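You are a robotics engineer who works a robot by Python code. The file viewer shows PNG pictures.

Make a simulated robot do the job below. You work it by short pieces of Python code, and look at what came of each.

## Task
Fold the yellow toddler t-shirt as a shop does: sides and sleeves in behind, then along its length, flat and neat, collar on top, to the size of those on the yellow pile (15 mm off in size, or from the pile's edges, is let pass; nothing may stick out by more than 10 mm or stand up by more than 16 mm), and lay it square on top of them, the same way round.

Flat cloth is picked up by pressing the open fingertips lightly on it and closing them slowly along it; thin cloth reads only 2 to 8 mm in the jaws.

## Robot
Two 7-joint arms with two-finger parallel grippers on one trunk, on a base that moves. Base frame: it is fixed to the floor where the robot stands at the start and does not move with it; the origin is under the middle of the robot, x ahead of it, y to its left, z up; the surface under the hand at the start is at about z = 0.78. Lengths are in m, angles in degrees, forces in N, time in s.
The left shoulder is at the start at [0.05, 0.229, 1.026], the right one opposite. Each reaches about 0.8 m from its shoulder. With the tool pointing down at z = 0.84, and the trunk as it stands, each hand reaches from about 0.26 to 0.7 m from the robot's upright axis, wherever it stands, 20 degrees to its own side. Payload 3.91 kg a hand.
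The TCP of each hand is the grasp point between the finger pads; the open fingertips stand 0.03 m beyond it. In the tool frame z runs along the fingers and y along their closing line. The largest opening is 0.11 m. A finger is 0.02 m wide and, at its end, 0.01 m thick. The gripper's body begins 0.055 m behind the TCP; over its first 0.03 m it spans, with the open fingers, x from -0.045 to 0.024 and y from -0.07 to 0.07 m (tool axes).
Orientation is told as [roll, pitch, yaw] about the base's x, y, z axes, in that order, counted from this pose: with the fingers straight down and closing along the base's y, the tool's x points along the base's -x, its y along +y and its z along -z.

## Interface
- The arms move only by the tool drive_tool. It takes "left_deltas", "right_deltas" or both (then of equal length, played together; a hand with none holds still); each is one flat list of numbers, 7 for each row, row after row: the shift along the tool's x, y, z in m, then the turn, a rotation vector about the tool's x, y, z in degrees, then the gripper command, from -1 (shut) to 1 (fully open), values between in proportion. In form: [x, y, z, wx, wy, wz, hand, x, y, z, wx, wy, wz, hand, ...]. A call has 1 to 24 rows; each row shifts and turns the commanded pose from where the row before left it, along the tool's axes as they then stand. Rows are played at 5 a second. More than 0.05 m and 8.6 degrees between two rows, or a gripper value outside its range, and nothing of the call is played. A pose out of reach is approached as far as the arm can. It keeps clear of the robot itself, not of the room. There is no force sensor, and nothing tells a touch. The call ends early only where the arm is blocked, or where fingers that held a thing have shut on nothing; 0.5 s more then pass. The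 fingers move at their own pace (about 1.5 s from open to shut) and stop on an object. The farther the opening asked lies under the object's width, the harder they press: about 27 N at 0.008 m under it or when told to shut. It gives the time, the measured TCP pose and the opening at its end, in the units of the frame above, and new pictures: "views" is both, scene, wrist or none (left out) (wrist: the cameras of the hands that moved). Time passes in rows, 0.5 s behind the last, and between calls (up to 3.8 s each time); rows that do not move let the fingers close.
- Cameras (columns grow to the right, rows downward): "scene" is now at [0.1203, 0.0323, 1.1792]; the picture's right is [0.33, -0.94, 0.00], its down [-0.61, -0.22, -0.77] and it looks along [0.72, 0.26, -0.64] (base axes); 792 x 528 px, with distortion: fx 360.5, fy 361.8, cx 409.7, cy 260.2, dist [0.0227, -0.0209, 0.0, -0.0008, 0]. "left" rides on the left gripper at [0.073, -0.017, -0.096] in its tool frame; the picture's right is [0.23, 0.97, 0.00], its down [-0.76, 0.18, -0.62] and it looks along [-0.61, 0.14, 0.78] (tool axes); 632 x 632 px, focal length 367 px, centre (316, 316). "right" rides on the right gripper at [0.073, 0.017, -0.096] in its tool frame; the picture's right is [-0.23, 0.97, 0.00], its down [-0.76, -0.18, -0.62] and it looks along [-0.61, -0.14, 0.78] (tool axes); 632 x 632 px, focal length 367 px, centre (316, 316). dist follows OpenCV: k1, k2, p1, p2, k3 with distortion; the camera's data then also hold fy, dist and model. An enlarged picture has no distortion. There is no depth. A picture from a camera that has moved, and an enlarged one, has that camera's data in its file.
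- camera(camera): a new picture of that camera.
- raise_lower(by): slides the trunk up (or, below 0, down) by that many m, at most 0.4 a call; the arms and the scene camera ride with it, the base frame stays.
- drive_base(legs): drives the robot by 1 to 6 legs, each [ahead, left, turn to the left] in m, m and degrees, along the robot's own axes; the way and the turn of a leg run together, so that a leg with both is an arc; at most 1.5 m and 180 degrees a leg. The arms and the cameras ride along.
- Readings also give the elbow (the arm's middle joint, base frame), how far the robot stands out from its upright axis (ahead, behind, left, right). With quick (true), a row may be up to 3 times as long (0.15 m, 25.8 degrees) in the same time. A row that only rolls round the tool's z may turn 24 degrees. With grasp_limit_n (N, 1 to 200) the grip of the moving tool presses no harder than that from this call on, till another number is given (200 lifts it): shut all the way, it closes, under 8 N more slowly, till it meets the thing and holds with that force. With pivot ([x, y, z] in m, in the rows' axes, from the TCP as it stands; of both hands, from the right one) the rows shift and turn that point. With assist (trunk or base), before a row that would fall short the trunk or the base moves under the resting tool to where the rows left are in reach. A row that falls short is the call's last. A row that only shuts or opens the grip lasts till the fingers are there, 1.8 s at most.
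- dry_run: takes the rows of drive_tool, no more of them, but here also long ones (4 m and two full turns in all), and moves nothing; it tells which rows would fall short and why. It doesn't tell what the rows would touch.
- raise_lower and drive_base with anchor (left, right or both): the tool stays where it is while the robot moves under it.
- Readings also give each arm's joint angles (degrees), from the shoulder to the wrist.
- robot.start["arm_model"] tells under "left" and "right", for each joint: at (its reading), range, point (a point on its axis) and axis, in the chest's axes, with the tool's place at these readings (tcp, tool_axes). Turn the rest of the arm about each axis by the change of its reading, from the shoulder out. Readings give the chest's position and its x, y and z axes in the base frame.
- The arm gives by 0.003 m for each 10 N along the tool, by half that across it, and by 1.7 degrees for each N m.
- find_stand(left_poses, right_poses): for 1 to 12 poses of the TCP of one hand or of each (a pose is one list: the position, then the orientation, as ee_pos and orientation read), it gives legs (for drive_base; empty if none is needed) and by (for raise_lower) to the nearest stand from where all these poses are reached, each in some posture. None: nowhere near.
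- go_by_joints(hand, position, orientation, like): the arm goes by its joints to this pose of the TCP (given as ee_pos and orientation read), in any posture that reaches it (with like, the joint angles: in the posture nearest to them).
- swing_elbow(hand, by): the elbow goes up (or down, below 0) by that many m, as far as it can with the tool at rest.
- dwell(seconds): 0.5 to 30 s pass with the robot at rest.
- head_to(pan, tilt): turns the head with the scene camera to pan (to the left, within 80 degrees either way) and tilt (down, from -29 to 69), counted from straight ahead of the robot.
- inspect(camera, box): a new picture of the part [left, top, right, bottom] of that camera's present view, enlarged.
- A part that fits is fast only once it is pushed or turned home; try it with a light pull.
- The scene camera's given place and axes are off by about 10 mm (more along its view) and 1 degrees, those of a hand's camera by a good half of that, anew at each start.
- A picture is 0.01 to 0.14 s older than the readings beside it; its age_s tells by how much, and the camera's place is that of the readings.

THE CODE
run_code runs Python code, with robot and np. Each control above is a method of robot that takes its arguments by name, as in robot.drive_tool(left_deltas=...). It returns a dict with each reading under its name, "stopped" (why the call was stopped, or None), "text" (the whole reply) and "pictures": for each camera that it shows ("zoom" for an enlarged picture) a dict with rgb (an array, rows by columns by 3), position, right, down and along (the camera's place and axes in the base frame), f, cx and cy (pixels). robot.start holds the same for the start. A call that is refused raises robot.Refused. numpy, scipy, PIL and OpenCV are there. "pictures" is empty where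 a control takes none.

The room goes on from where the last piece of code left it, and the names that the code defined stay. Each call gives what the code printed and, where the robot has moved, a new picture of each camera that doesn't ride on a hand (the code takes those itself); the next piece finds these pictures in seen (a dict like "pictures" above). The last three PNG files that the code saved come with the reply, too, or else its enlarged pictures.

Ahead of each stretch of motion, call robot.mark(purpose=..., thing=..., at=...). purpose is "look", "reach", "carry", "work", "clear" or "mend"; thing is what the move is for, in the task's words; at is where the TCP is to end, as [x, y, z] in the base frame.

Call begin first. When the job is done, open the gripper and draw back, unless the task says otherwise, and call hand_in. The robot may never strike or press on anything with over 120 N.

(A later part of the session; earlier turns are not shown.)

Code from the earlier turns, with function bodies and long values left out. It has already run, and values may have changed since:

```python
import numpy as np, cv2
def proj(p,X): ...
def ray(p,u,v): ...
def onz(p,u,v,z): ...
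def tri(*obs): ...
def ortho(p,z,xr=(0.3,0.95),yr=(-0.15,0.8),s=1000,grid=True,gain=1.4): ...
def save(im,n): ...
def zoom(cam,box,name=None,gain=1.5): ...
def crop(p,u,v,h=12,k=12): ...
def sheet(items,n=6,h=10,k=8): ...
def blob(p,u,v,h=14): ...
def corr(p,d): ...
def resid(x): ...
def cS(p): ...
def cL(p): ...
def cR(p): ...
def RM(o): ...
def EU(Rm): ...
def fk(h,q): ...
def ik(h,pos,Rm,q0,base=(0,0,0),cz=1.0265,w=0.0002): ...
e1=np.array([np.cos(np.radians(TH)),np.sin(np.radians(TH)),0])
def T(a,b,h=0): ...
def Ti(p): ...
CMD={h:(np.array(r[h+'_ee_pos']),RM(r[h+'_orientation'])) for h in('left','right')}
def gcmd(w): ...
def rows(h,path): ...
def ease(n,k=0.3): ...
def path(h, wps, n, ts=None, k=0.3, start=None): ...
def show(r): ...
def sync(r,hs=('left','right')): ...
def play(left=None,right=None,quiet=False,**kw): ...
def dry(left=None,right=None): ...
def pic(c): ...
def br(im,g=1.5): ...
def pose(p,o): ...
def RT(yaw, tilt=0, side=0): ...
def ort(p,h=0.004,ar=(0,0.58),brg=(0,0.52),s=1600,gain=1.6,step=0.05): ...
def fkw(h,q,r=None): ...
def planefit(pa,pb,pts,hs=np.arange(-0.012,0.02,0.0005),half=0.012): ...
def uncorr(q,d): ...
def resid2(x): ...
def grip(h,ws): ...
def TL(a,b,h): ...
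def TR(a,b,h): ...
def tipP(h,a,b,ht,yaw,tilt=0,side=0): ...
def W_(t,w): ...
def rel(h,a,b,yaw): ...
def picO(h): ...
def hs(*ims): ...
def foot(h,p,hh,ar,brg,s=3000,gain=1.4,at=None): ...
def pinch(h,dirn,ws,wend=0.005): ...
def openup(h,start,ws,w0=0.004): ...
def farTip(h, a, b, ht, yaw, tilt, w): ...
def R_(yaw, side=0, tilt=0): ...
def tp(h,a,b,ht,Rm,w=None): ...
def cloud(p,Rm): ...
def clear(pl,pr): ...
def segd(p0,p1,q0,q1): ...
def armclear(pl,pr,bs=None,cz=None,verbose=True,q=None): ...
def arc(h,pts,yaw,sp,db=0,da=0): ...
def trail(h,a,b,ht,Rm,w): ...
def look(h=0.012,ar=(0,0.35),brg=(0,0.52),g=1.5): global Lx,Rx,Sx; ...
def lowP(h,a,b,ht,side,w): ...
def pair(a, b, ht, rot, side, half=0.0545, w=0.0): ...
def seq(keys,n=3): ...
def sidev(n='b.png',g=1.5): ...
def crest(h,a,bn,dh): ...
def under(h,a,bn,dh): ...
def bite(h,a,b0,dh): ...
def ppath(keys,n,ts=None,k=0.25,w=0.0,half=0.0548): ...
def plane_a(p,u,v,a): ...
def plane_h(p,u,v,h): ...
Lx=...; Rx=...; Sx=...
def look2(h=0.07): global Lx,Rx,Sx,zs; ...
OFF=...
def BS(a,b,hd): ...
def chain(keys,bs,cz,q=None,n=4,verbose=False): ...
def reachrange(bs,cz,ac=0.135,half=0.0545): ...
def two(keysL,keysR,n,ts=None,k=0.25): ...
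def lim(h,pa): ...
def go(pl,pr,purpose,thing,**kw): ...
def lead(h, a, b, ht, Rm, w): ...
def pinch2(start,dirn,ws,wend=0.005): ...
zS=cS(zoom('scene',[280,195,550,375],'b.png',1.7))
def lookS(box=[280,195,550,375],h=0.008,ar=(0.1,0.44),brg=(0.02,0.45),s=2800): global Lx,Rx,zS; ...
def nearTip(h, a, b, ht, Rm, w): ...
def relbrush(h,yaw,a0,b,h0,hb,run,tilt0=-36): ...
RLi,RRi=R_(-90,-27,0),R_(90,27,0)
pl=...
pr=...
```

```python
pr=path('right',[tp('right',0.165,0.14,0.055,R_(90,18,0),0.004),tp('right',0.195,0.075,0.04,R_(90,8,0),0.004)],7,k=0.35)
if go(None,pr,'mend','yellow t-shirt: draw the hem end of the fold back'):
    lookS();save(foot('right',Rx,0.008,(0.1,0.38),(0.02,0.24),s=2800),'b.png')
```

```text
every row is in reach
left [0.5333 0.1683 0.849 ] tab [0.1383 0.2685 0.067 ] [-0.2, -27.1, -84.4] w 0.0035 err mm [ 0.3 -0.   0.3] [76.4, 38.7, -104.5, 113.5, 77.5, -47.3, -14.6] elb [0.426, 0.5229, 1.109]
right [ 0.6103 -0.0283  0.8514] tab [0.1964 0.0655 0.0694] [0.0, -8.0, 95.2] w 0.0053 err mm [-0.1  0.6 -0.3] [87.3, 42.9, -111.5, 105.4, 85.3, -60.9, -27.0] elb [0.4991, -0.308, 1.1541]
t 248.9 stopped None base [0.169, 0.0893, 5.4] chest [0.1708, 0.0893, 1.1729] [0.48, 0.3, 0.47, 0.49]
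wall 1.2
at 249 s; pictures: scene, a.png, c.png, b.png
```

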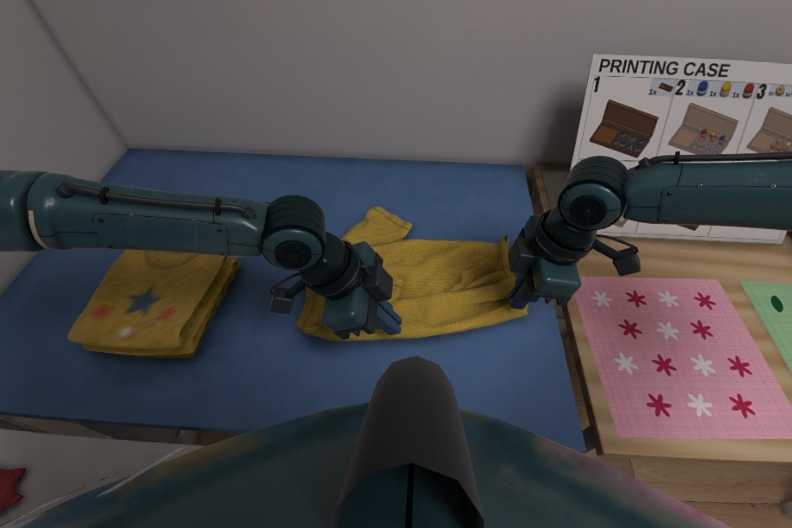

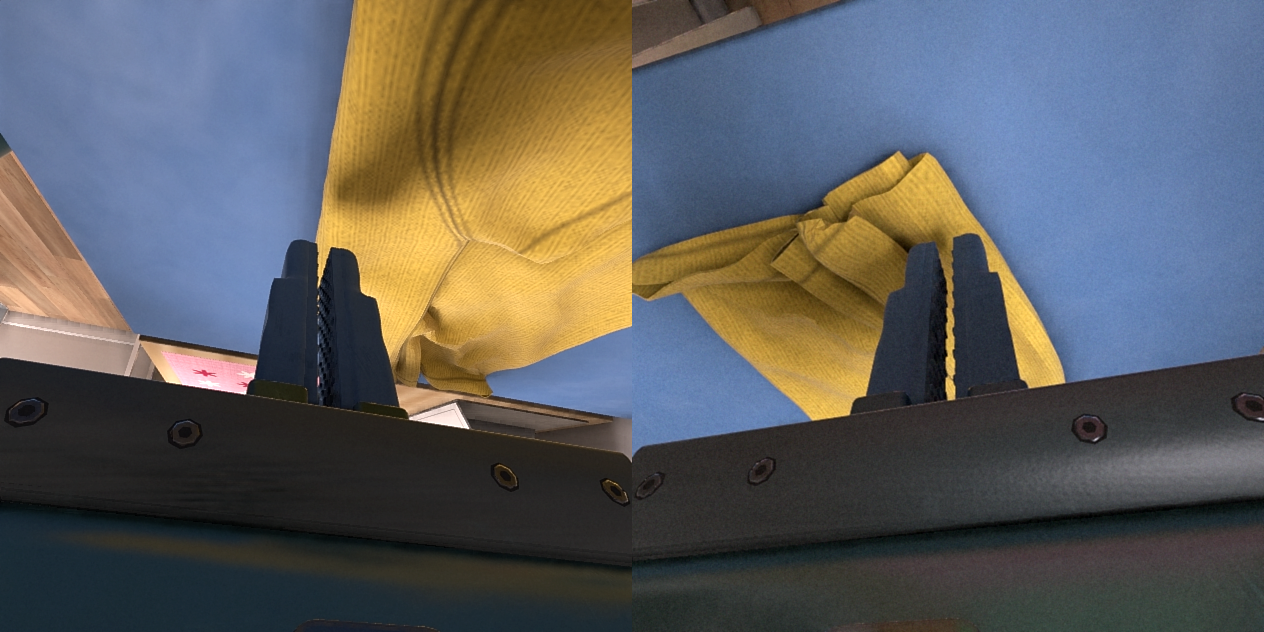

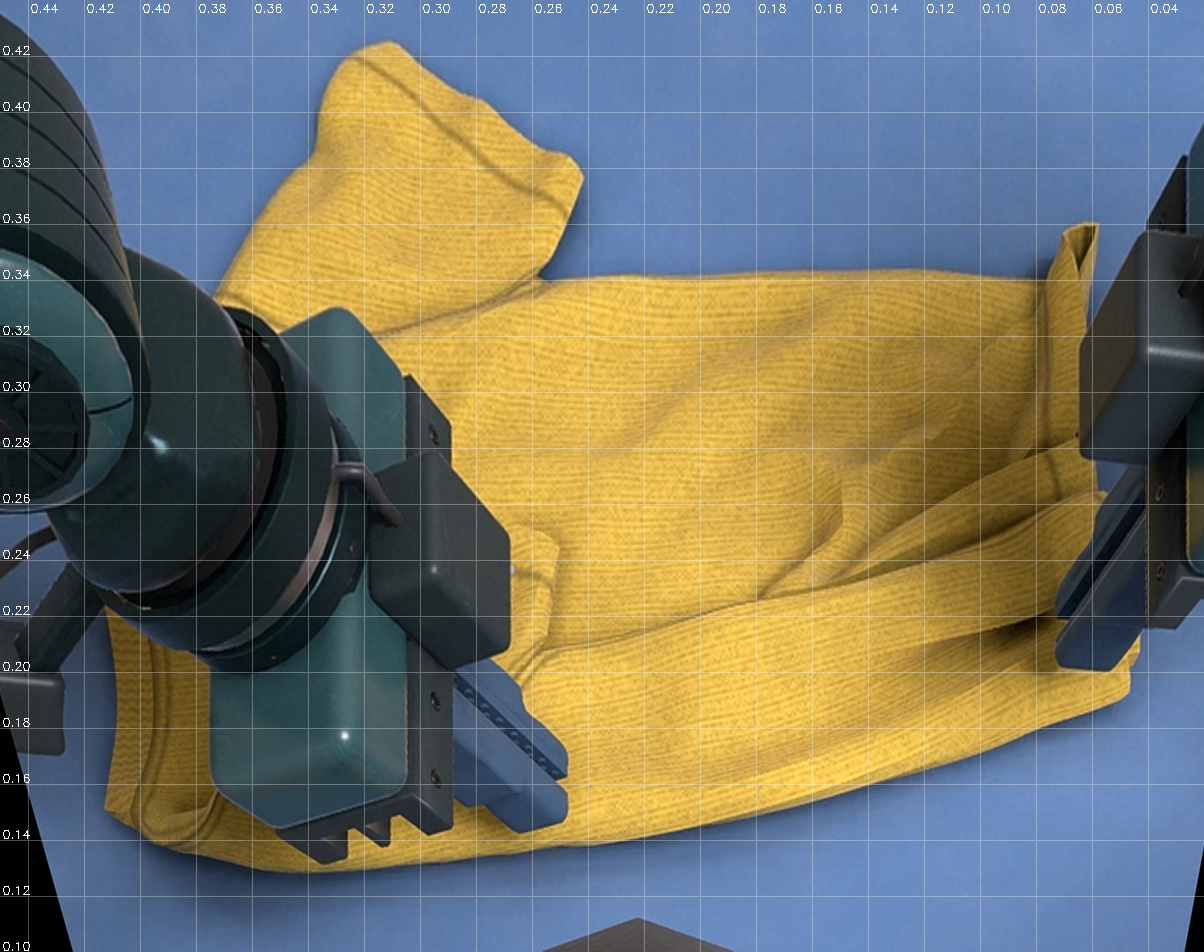

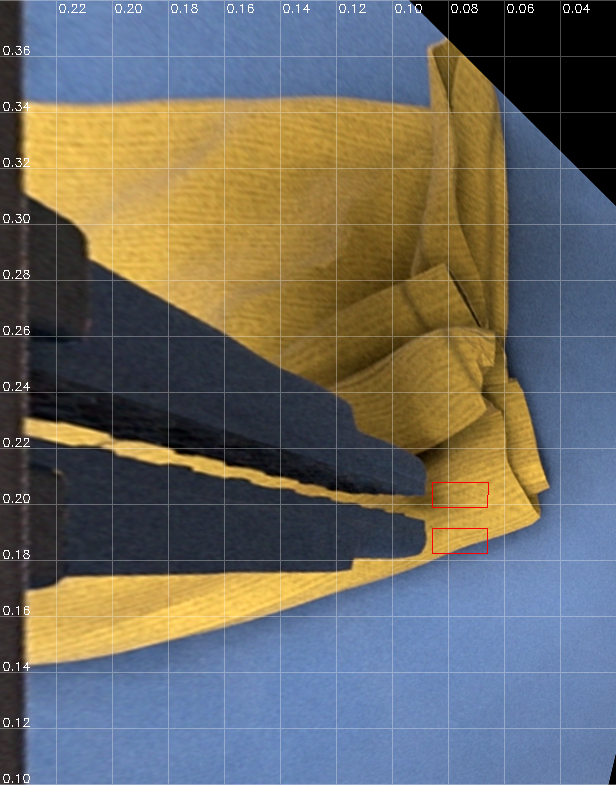

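```python
RV=R_(90,0,0)
pr=path('right',[tp('right',0.199,0.077,0.0015,RV,0.004)],5,k=0.4)
pr+=path('right',[tp('right',0.165,0.073,0.0015,RV,0.004),tp('right',0.131,0.072,0.0015,RV,0.004)],8,k=0.3,start=pr[-1])
if go(None,pr,'mend','yellow t-shirt: draw the hem end of the fold back'): lookS()
```

```text
every row is in reach
left [0.5331 0.1683 0.849 ] tab [0.1381 0.2685 0.067 ] [-0.2, -27.1, -84.4] w 0.0035 err mm [ 0.1 -0.   0.3] [76.4, 38.7, -104.5, 113.4, 77.5, -47.3, -14.6] elb [0.426, 0.5229, 1.109]
right [ 0.5484 -0.0321  0.8152] tab [0.1345 0.0675 0.0332] [-0.4, 0.1, 95.3] w 0.0049 err mm [1.9 1.7 1.7] [85.8, 39.9, -118.7, 114.7, 72.0, -63.3, -9.8] elb [0.5061, -0.295, 1.145]
t 251.9 stopped None base [0.169, 0.0893, 5.4] chest [0.1706, 0.0894, 1.1733] [0.43, 0.3, 0.47, 0.48]
wall 26.7
at 252 s; pictures: scene, a.png, c.png
```

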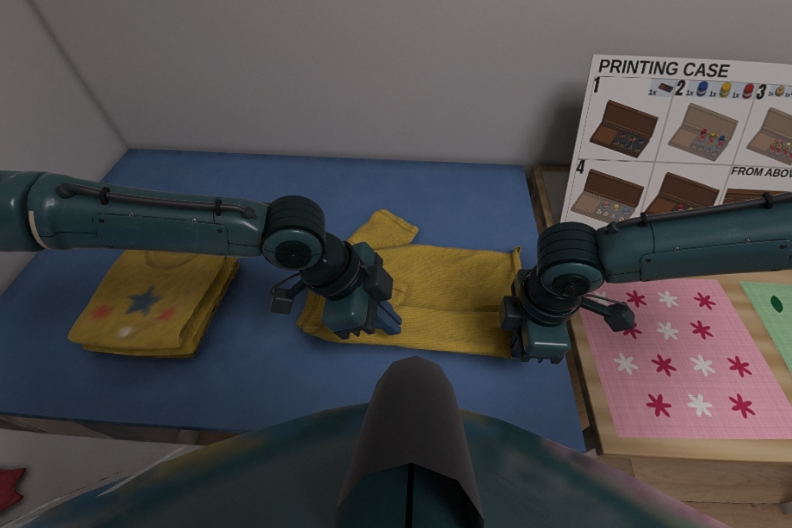

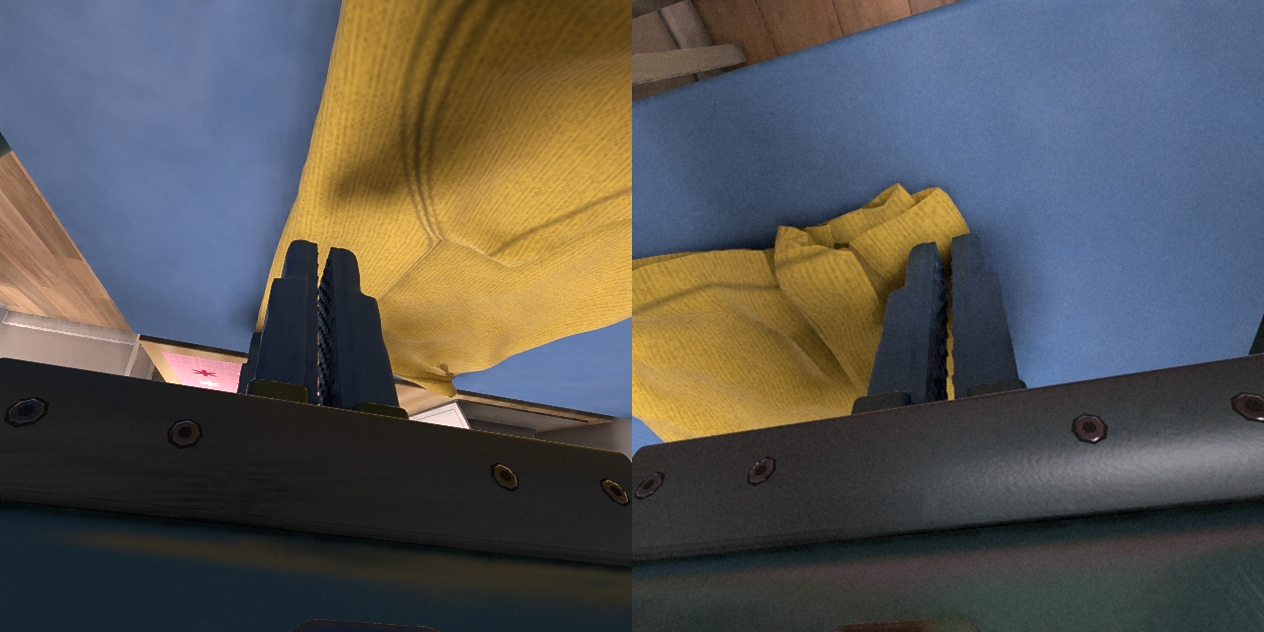

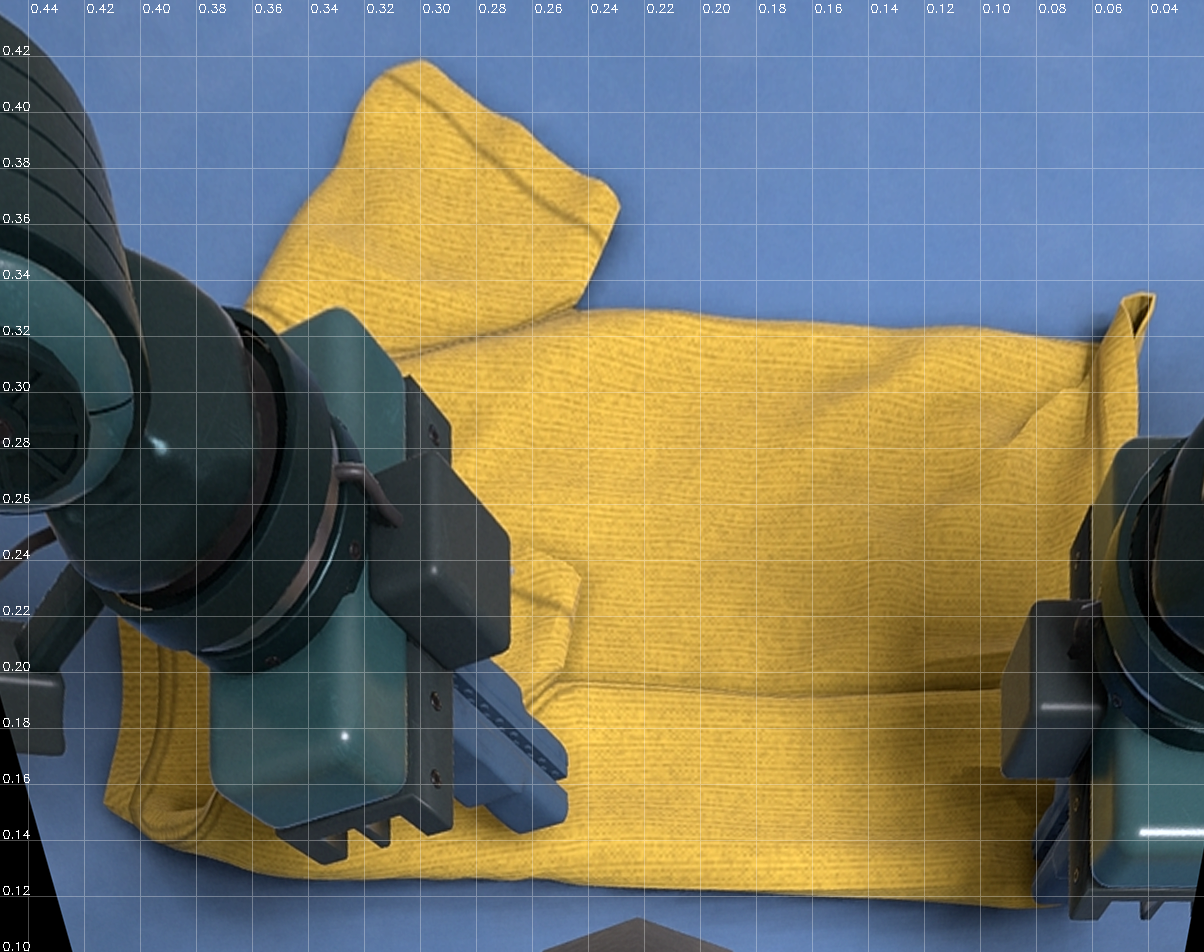

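```python
RLi=R_(-90,-27,0)
pl=path('left',[tp('left',0.131,0.175,0.038,RLi,0.004),tp('left',0.128,0.138,0.0105,RLi,0.004)],7,k=0.35)
pl+=path('left',[tp('left',0.132,0.24,0.0105,RLi,0.004),tp('left',0.135,0.33,0.010,R_(-90,-24,0),0.004),tp('left',0.139,0.385,0.0085,R_(-90,-15,0),0.004)],15,k=0.2,start=pl[-1])
pl+=[tp('left',0.139,0.386,0.0062,R_(-90,-12,0),0.004)]
print(clear(pl[4:9],[(CMD['right'][0],CMD['right'][1],0.004)]*5))
if go(pl,None,'work','yellow t-shirt: crease the near side fold'): lookS()
```

```text
[0.038 0.024 0.022 0.025 0.035]
every row is in reach
left [0.5234 0.2908 0.8177] tab [0.14   0.3914 0.0357] [-0.1, -12.1, -84.5] w 0.0035 err mm [ 0.  -0.8  0.2] [79.5, 50.4, -111.2, 114.5, 75.7, -55.6, -23.1] elb [0.383, 0.5679, 1.128]
right [ 0.5482 -0.032   0.8152] tab [0.1343 0.0677 0.0332] [-0.3, 0.0, 95.3] w 0.0046 err mm [1.7 1.8 1.7] [85.7, 39.9, -118.7, 114.7, 72.1, -63.3, -9.8] elb [0.5061, -0.295, 1.145]
t 256.9 stopped None base [0.169, 0.0893, 5.4] chest [0.1703, 0.0893, 1.1737] [0.43, 0.3, 0.52, 0.48]
wall 60.0
at 257 s; pictures: scene, a.png, c.png
```

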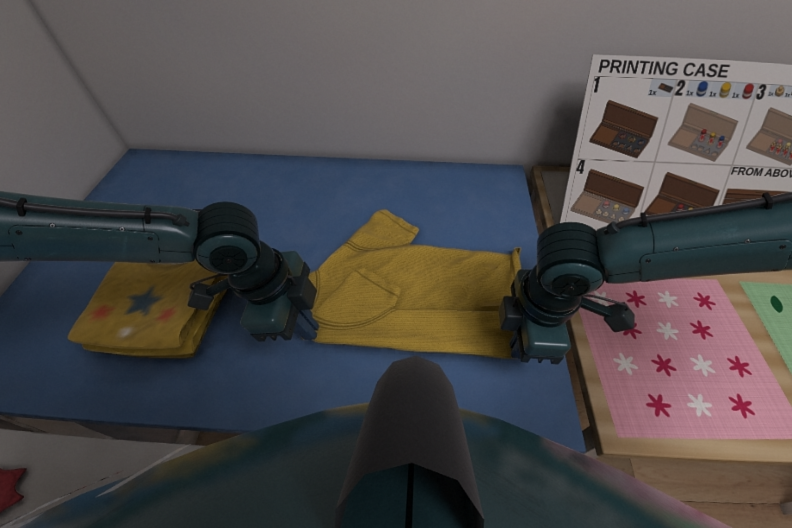

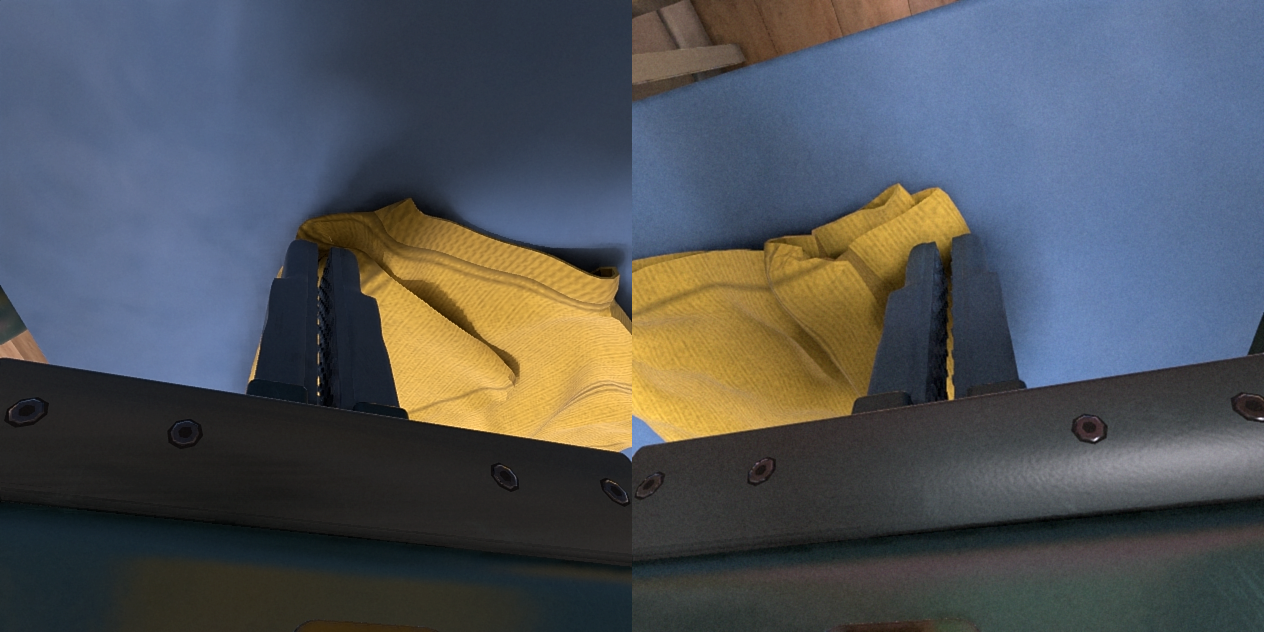

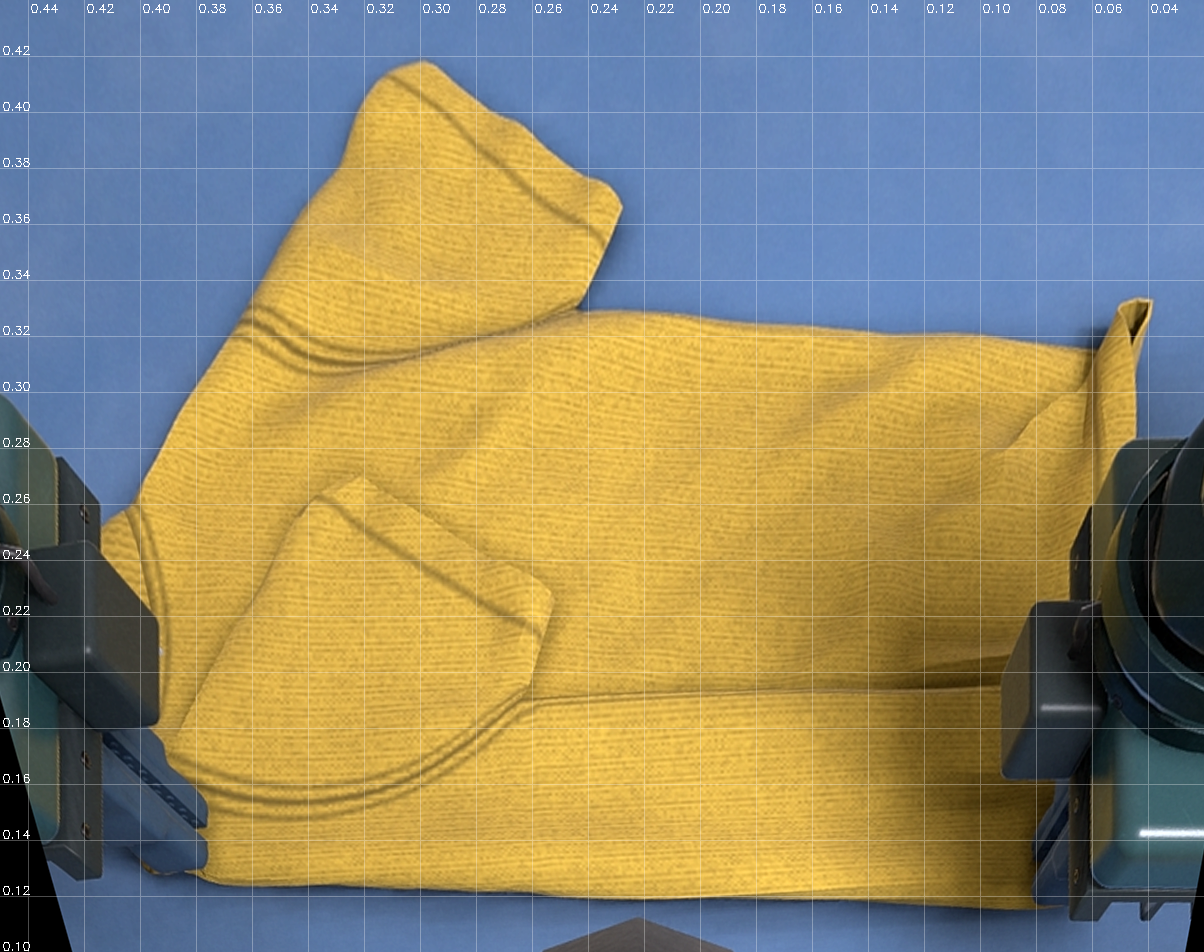

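```python
print(Ti(onz(Sx,560,232,0.782)),Ti(onz(Sx,533,170,0.782)),Ti(onz(Sx,600,453,0.782)))
pl=[tp('left',0.139,0.386,0.0050,R_(-90,-12,0),0.004)]
pr=[(CMD['right'][0],CMD['right'][1],0.004)]
pl+=path('left',[tp('left',0.094,0.388,0.0050,R_(-90,-12,0),0.004)],7,k=0.35,start=pl[-1])
pr+=path('right',[tp('right',0.093,0.074,0.0017,RV,0.004)],7,k=0.35,start=pr[-1])
pr+=path('right',[tp('right',0.095,0.074,0.03,RV,0.004),tp('right',0.18,0.085,0.05,R_(90,8,0),0.004),tp('right',0.245,0.097,0.03,R_(90,15,0),0.004)],10,ts=[0.22,0.62,1],k=0.25,start=pr[-1])
pl+=[pl[-1]]*10
if go(pl,pr,'work','yellow t-shirt: slide it within reach for the far side'): lookS(box=[260,210,550,403],ar=(0.04,0.40))
```

```text
[ 0.3854 -0.0465  0.    ] [ 0.575  -0.0237  0.    ] [-0.001  -0.0197  0.    ]
every row is in reach
left [0.4788 0.2892 0.817 ] tab [0.0954 0.394  0.035 ] [0.0, -12.1, -84.5] w 0.0038 err mm [ 0.4 -0.1  0.7] [79.1, 54.1, -114.2, 123.2, 68.6, -55.1, -16.0] elb [0.3661, 0.5791, 1.1282]
right [ 0.6584 -0.0053  0.8405] tab [0.2465 0.0839 0.0585] [0.2, -15.0, 95.4] w 0.0046 err mm [-0.   0.6 -0.5] [83.8, 38.2, -108.6, 91.5, 94.5, -55.9, -39.6] elb [0.511, -0.2861, 1.1389]
t 261.0 stopped None base [0.169, 0.0893, 5.4] chest [0.1703, 0.0891, 1.1736] [0.53, 0.3, 0.54, 0.47]
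wall 46.8
at 261 s; pictures: scene, a.png, c.png
```

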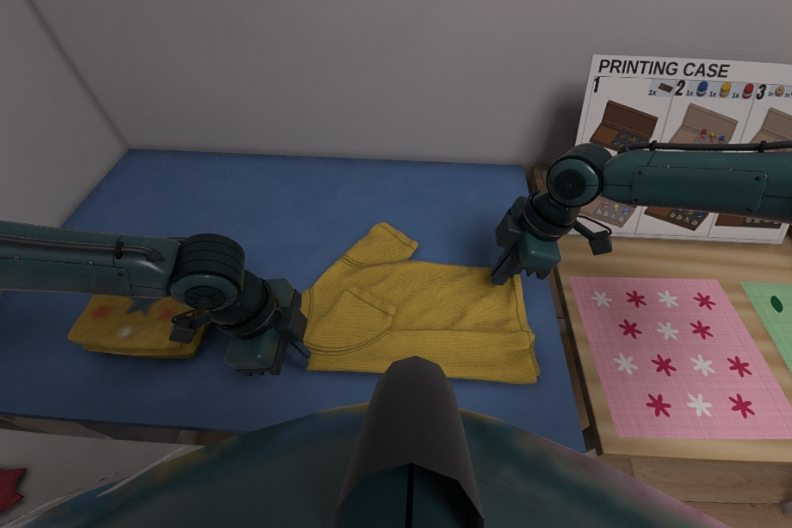

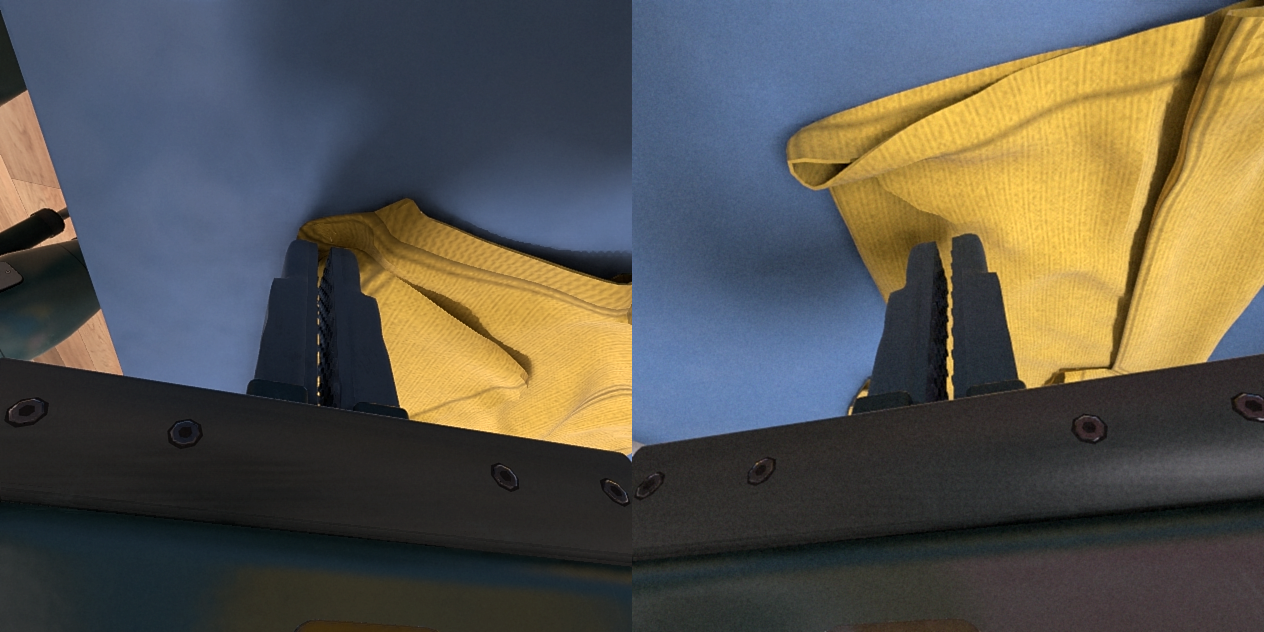

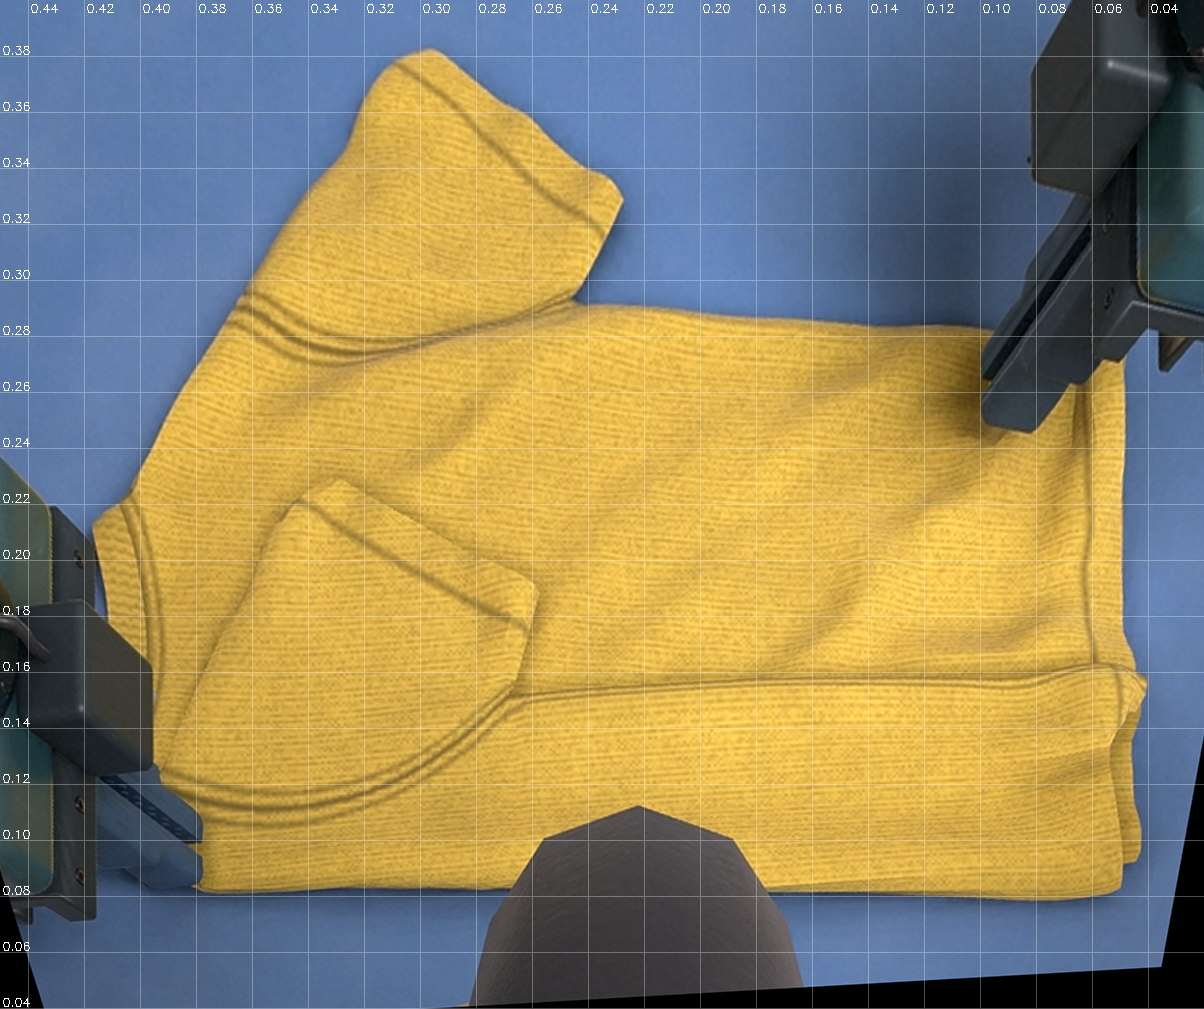

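```python
RW=R_(90,16,0)
pr=path('right',[tp('right',0.252,0.092,0.0042,RW,0.004)],3,k=0.4)
pr+=path('right',[tp('right',0.281,0.028,0.0042,RW,0.004)],7,k=0.25,start=pr[-1])
pl=[(CMD['left'][0],CMD['left'][1],0.004)]*10
pr+=path('right',[tp('right',0.283,0.026,0.03,R_(90,10,0),0.015),tp('right',0.278,0.06,0.035,R_(90,0,0),0.032)],14,k=0.4,start=pr[-1])
pl+=path('left',[tp('left',0.096,0.388,0.03,R_(-90,-10,0),0.004),tp('left',0.22,0.345,0.07,R_(-90,-4,0),0.02),tp('left',0.36,0.30,0.038,R_(-90,0,0),0.034)],14,ts=[0.15,0.55,1],k=0.22,start=pl[-1])
if go(pl,pr,'reach','yellow t-shirt: far cuff and far hem corner'):
    lookS(box=[260,210,550,403],ar=(0.04,0.42))
    save(hs(foot('left',Lx,0.004,(0.22,0.44),(0.18,0.42),s=2800),foot('right',Rx,0.004,(0.14,0.36),(0.0,0.2),s=2800)),'b.png')
```

```text
every row is in reach
left [0.7521 0.22   0.8501] tab [0.361  0.2994 0.0681] [0.0, -0.1, -84.8] w 0.0322 err mm [ 0.  -0.5  0.1] [80.9, 6.2, -102.4, 45.2, 93.0, -74.1, -50.8] elb [0.502, 0.365, 1.1209]
right [ 0.6938 -0.0313  0.8468] tab [0.2793 0.0547 0.0648] [-0.3, 0.1, 95.4] w 0.0318 err mm [-0.2  0.6 -0.2] [87.1, 31.6, -111.2, 83.4, 89.8, -67.0, -37.6] elb [0.528, -0.254, 1.153]
t 266.2 stopped None base [0.169, 0.0893, 5.4] chest [0.1707, 0.0892, 1.1742] [0.65, 0.3, 0.31, 0.44]
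wall 39.8
at 266 s; pictures: scene, a.png, c.png, b.png
```

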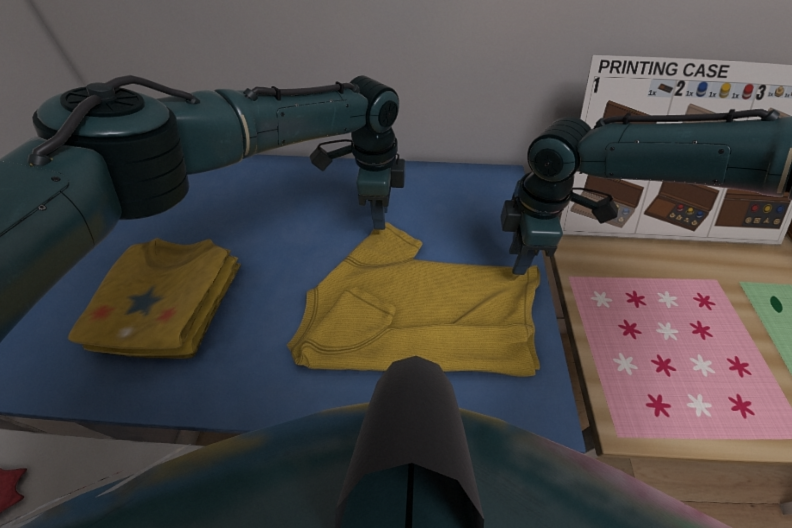

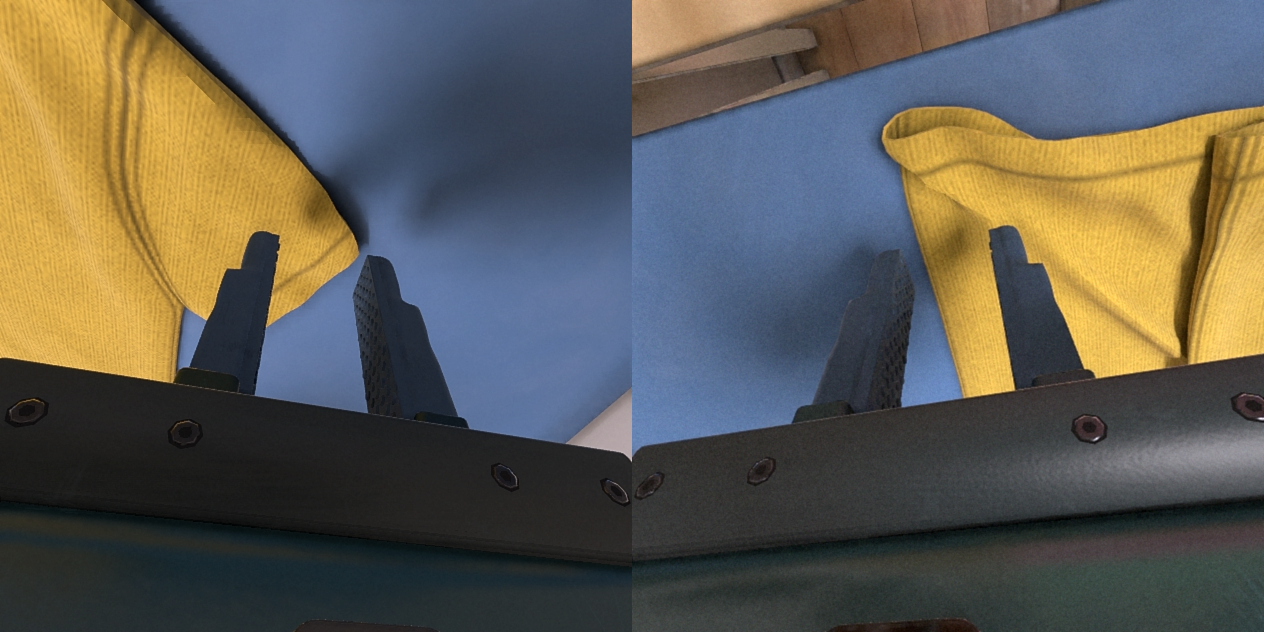

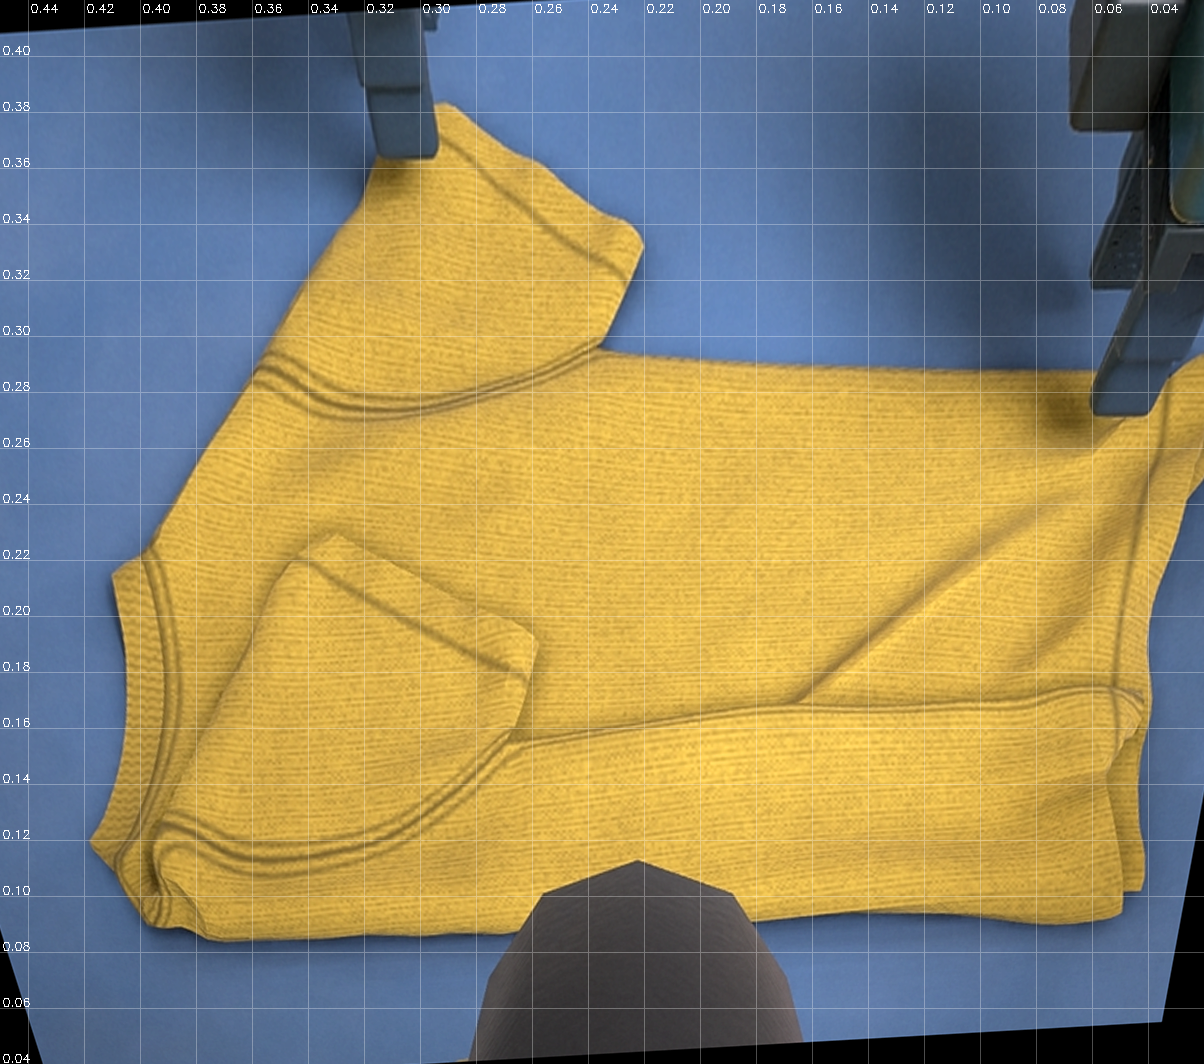

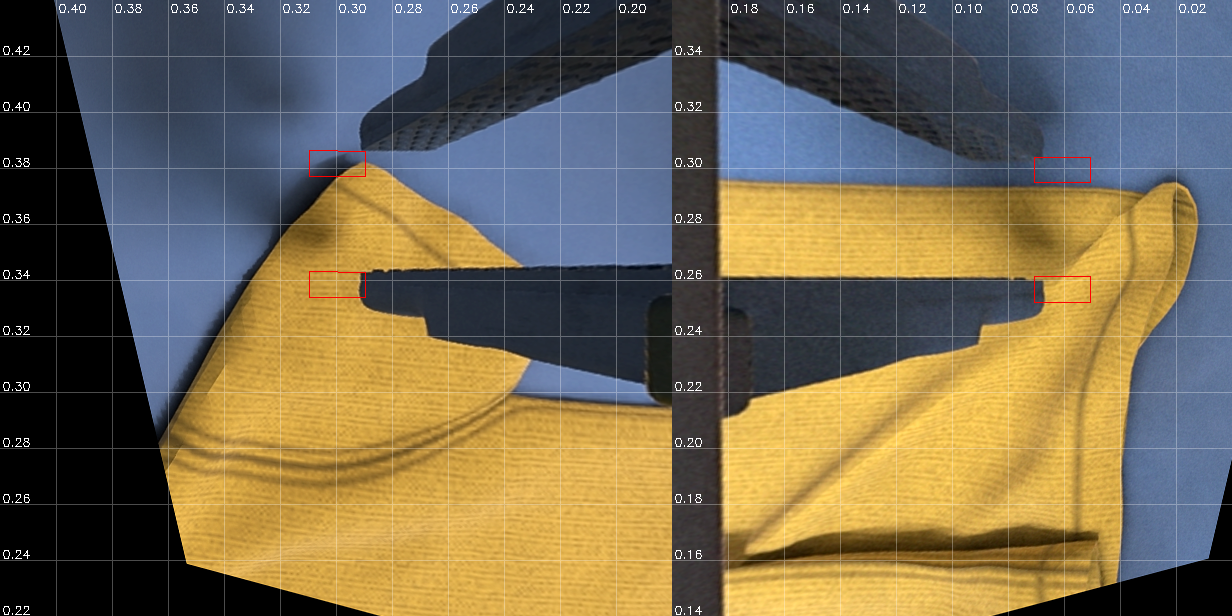

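```python
pl=path('left',[tp('left',0.370,0.294,0.016,R_(-90,0,-1),0.033),tp('left',0.371,0.294,0.0,R_(-90,0,-2),0.033)],6,ts=[0.55,1],k=0.3)
pr=path('right',[tp('right',0.283,0.048,0.016,R_(90,0,-2),0.031),tp('right',0.283,0.047,-0.0017,R_(90,0,-3),0.030)],6,ts=[0.55,1],k=0.3)
pl+=[pl[-1]];pr+=[pr[-1]]
pl+=pinch2(pl[-1],-e1,[0.028,0.024,0.020,0.016,0.012,0.008,0.004,0,0]);pr+=pinch2(pr[-1],-e1,[0.026,0.022,0.018,0.015,0.012,0.008,0.004,0,0])
if go(pl,pr,'reach','yellow t-shirt: pinch far cuff and far hem corner'): lookS(box=[260,210,550,403],ar=(0.04,0.42),brg=(0,0.44))
```

```text
every row is in reach
left [0.7511 0.2133 0.8138] tab [0.3593 0.2928 0.0318] [-1.9, -0.3, -84.5] w 0.0024 err mm [ 0.4 -1.1  1.8] [75.7, 0.7, -101.1, 33.9, 92.6, -73.3, -56.1] elb [0.4981, 0.3349, 1.096]
right [ 0.6891 -0.0443  0.8119] tab [0.2734 0.0422 0.0299] [2.6, 0.1, 95.3] w 0.0028 err mm [-0.2  1.1  1.6] [83.1, 30.9, -112.4, 78.9, 91.1, -65.3, -41.4] elb [0.5269, -0.2509, 1.1362]
t 270.0 stopped None base [0.169, 0.0893, 5.4] chest [0.1701, 0.0894, 1.1765] [0.65, 0.3, 0.3, 0.44]
wall 35.0
at 270 s; pictures: scene, a.png, c.png
```

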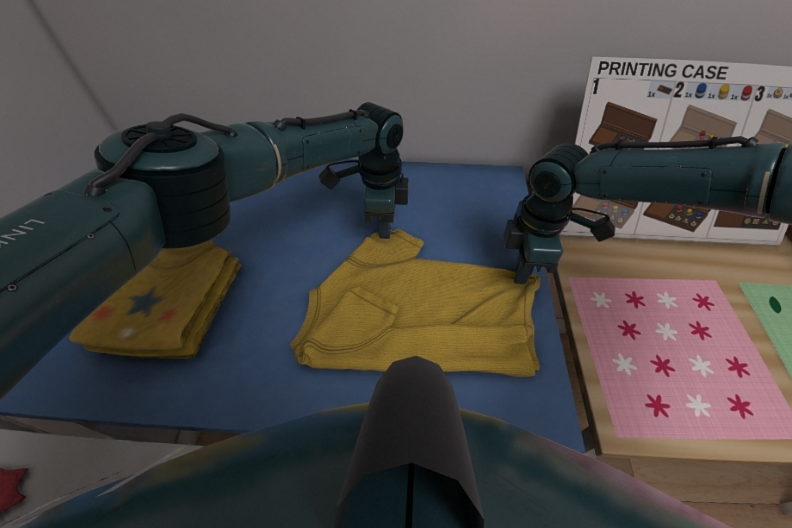

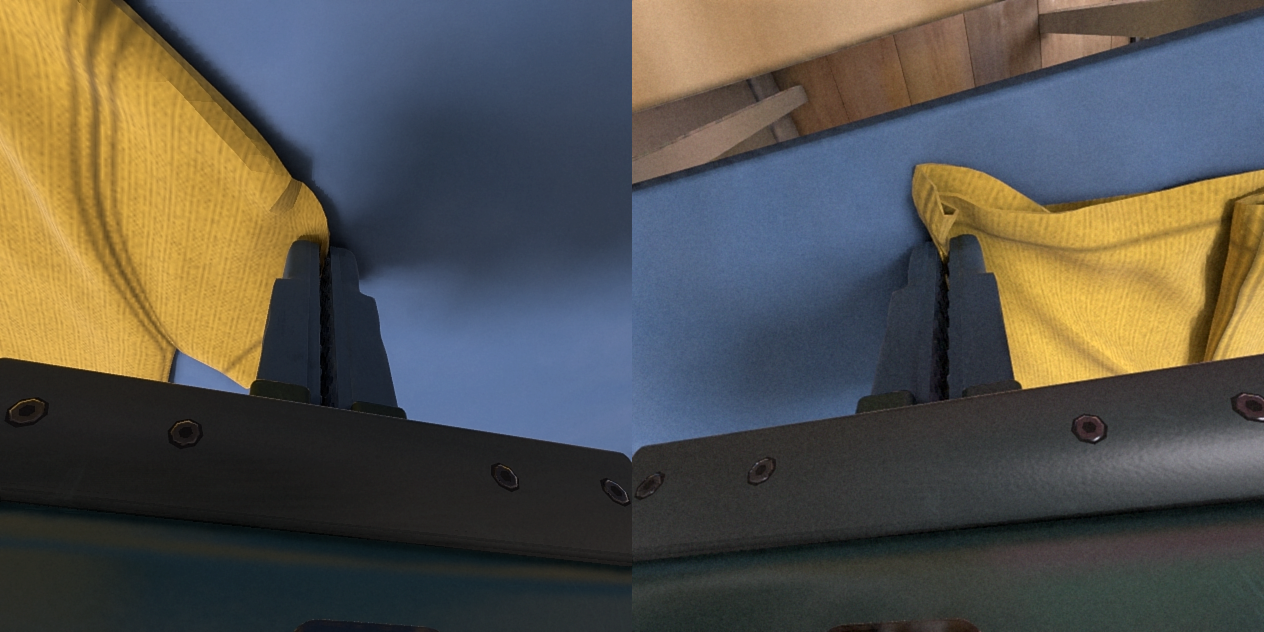

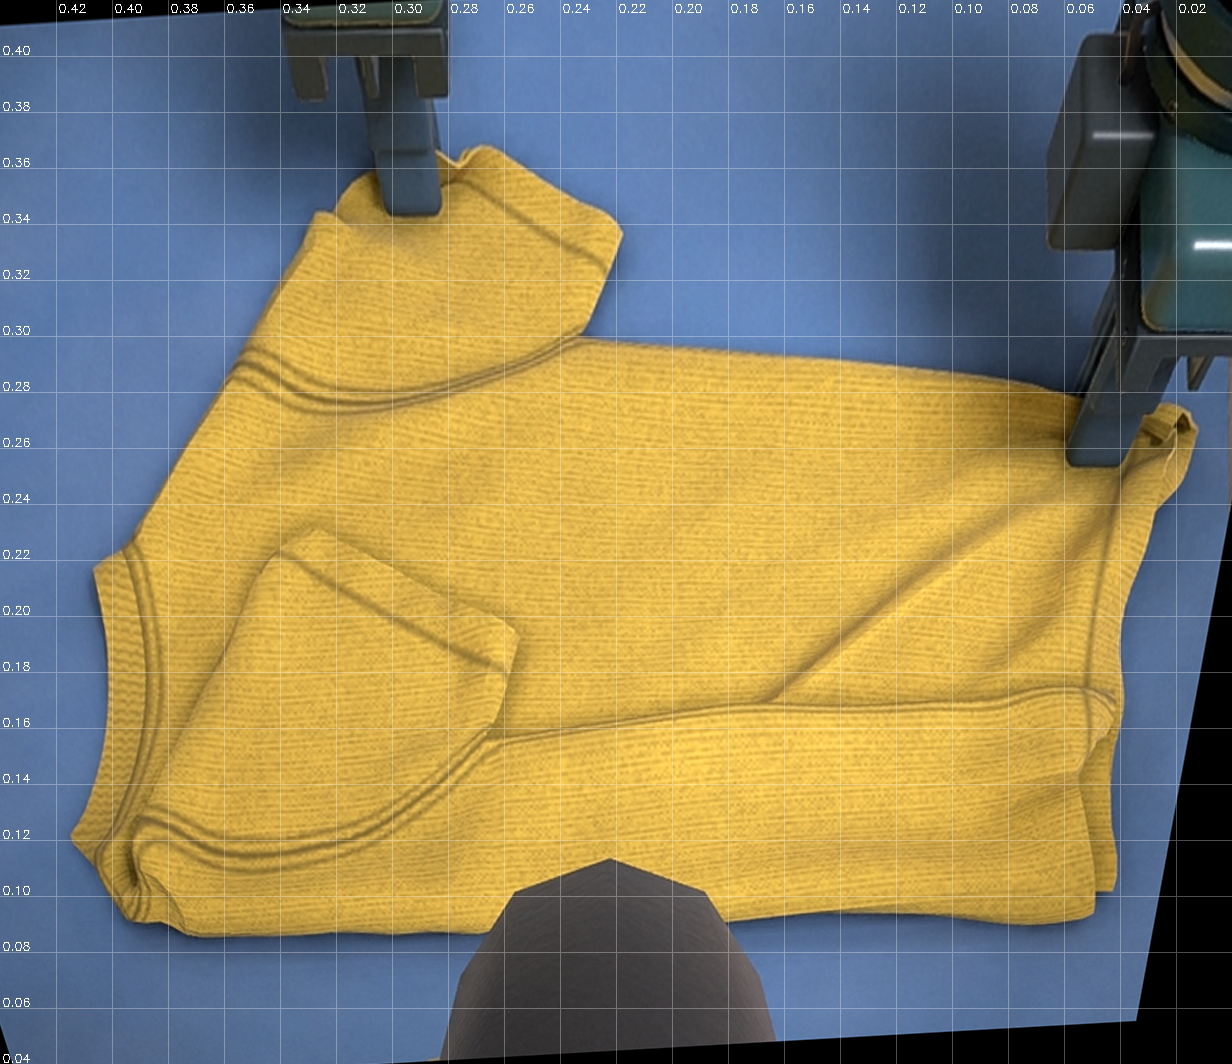

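```python
pl=path('left',[tp('left',0.366,0.301,0.009,R_(-90,0,2)),tp('left',0.393,0.325,0.013,R_(-90,0,11))],6,k=0.4)
pr=path('right',[tp('right',0.279,0.054,0.007,R_(90,0,-4)),tp('right',0.305,0.078,0.011,R_(90,0,-8))],6,k=0.4)
if go(pl,pr,'work','yellow t-shirt: draw the far side out straight'): lookS(box=[260,200,550,393],ar=(0.05,0.43),brg=(0.02,0.46))
```

```text
every row is in reach
left [0.7769 0.2469 0.8245] tab [0.3882 0.3238 0.0425] [11.2, 0.0, -84.6] w 0.0024 err mm [ 0.  -1.1  0.1] [80.0, 10.1, -106.7, 49.3, 86.4, -61.2, -46.8] elb [0.4971, 0.3861, 1.1139]
right [ 0.7227 -0.01    0.8231] tab [0.3101 0.0731 0.0411] [7.7, 0.0, 95.2] w 0.0028 err mm [-0.7  1.1  0.4] [81.6, 20.4, -108.2, 60.9, 98.7, -73.6, -50.4] elb [0.543, -0.1958, 1.124]
t 271.6 stopped None base [0.169, 0.0892, 5.4] chest [0.1706, 0.0894, 1.1735] [0.66, 0.3, 0.34, 0.39]
wall 18.3
at 272 s; pictures: scene, a.png, c.png
```

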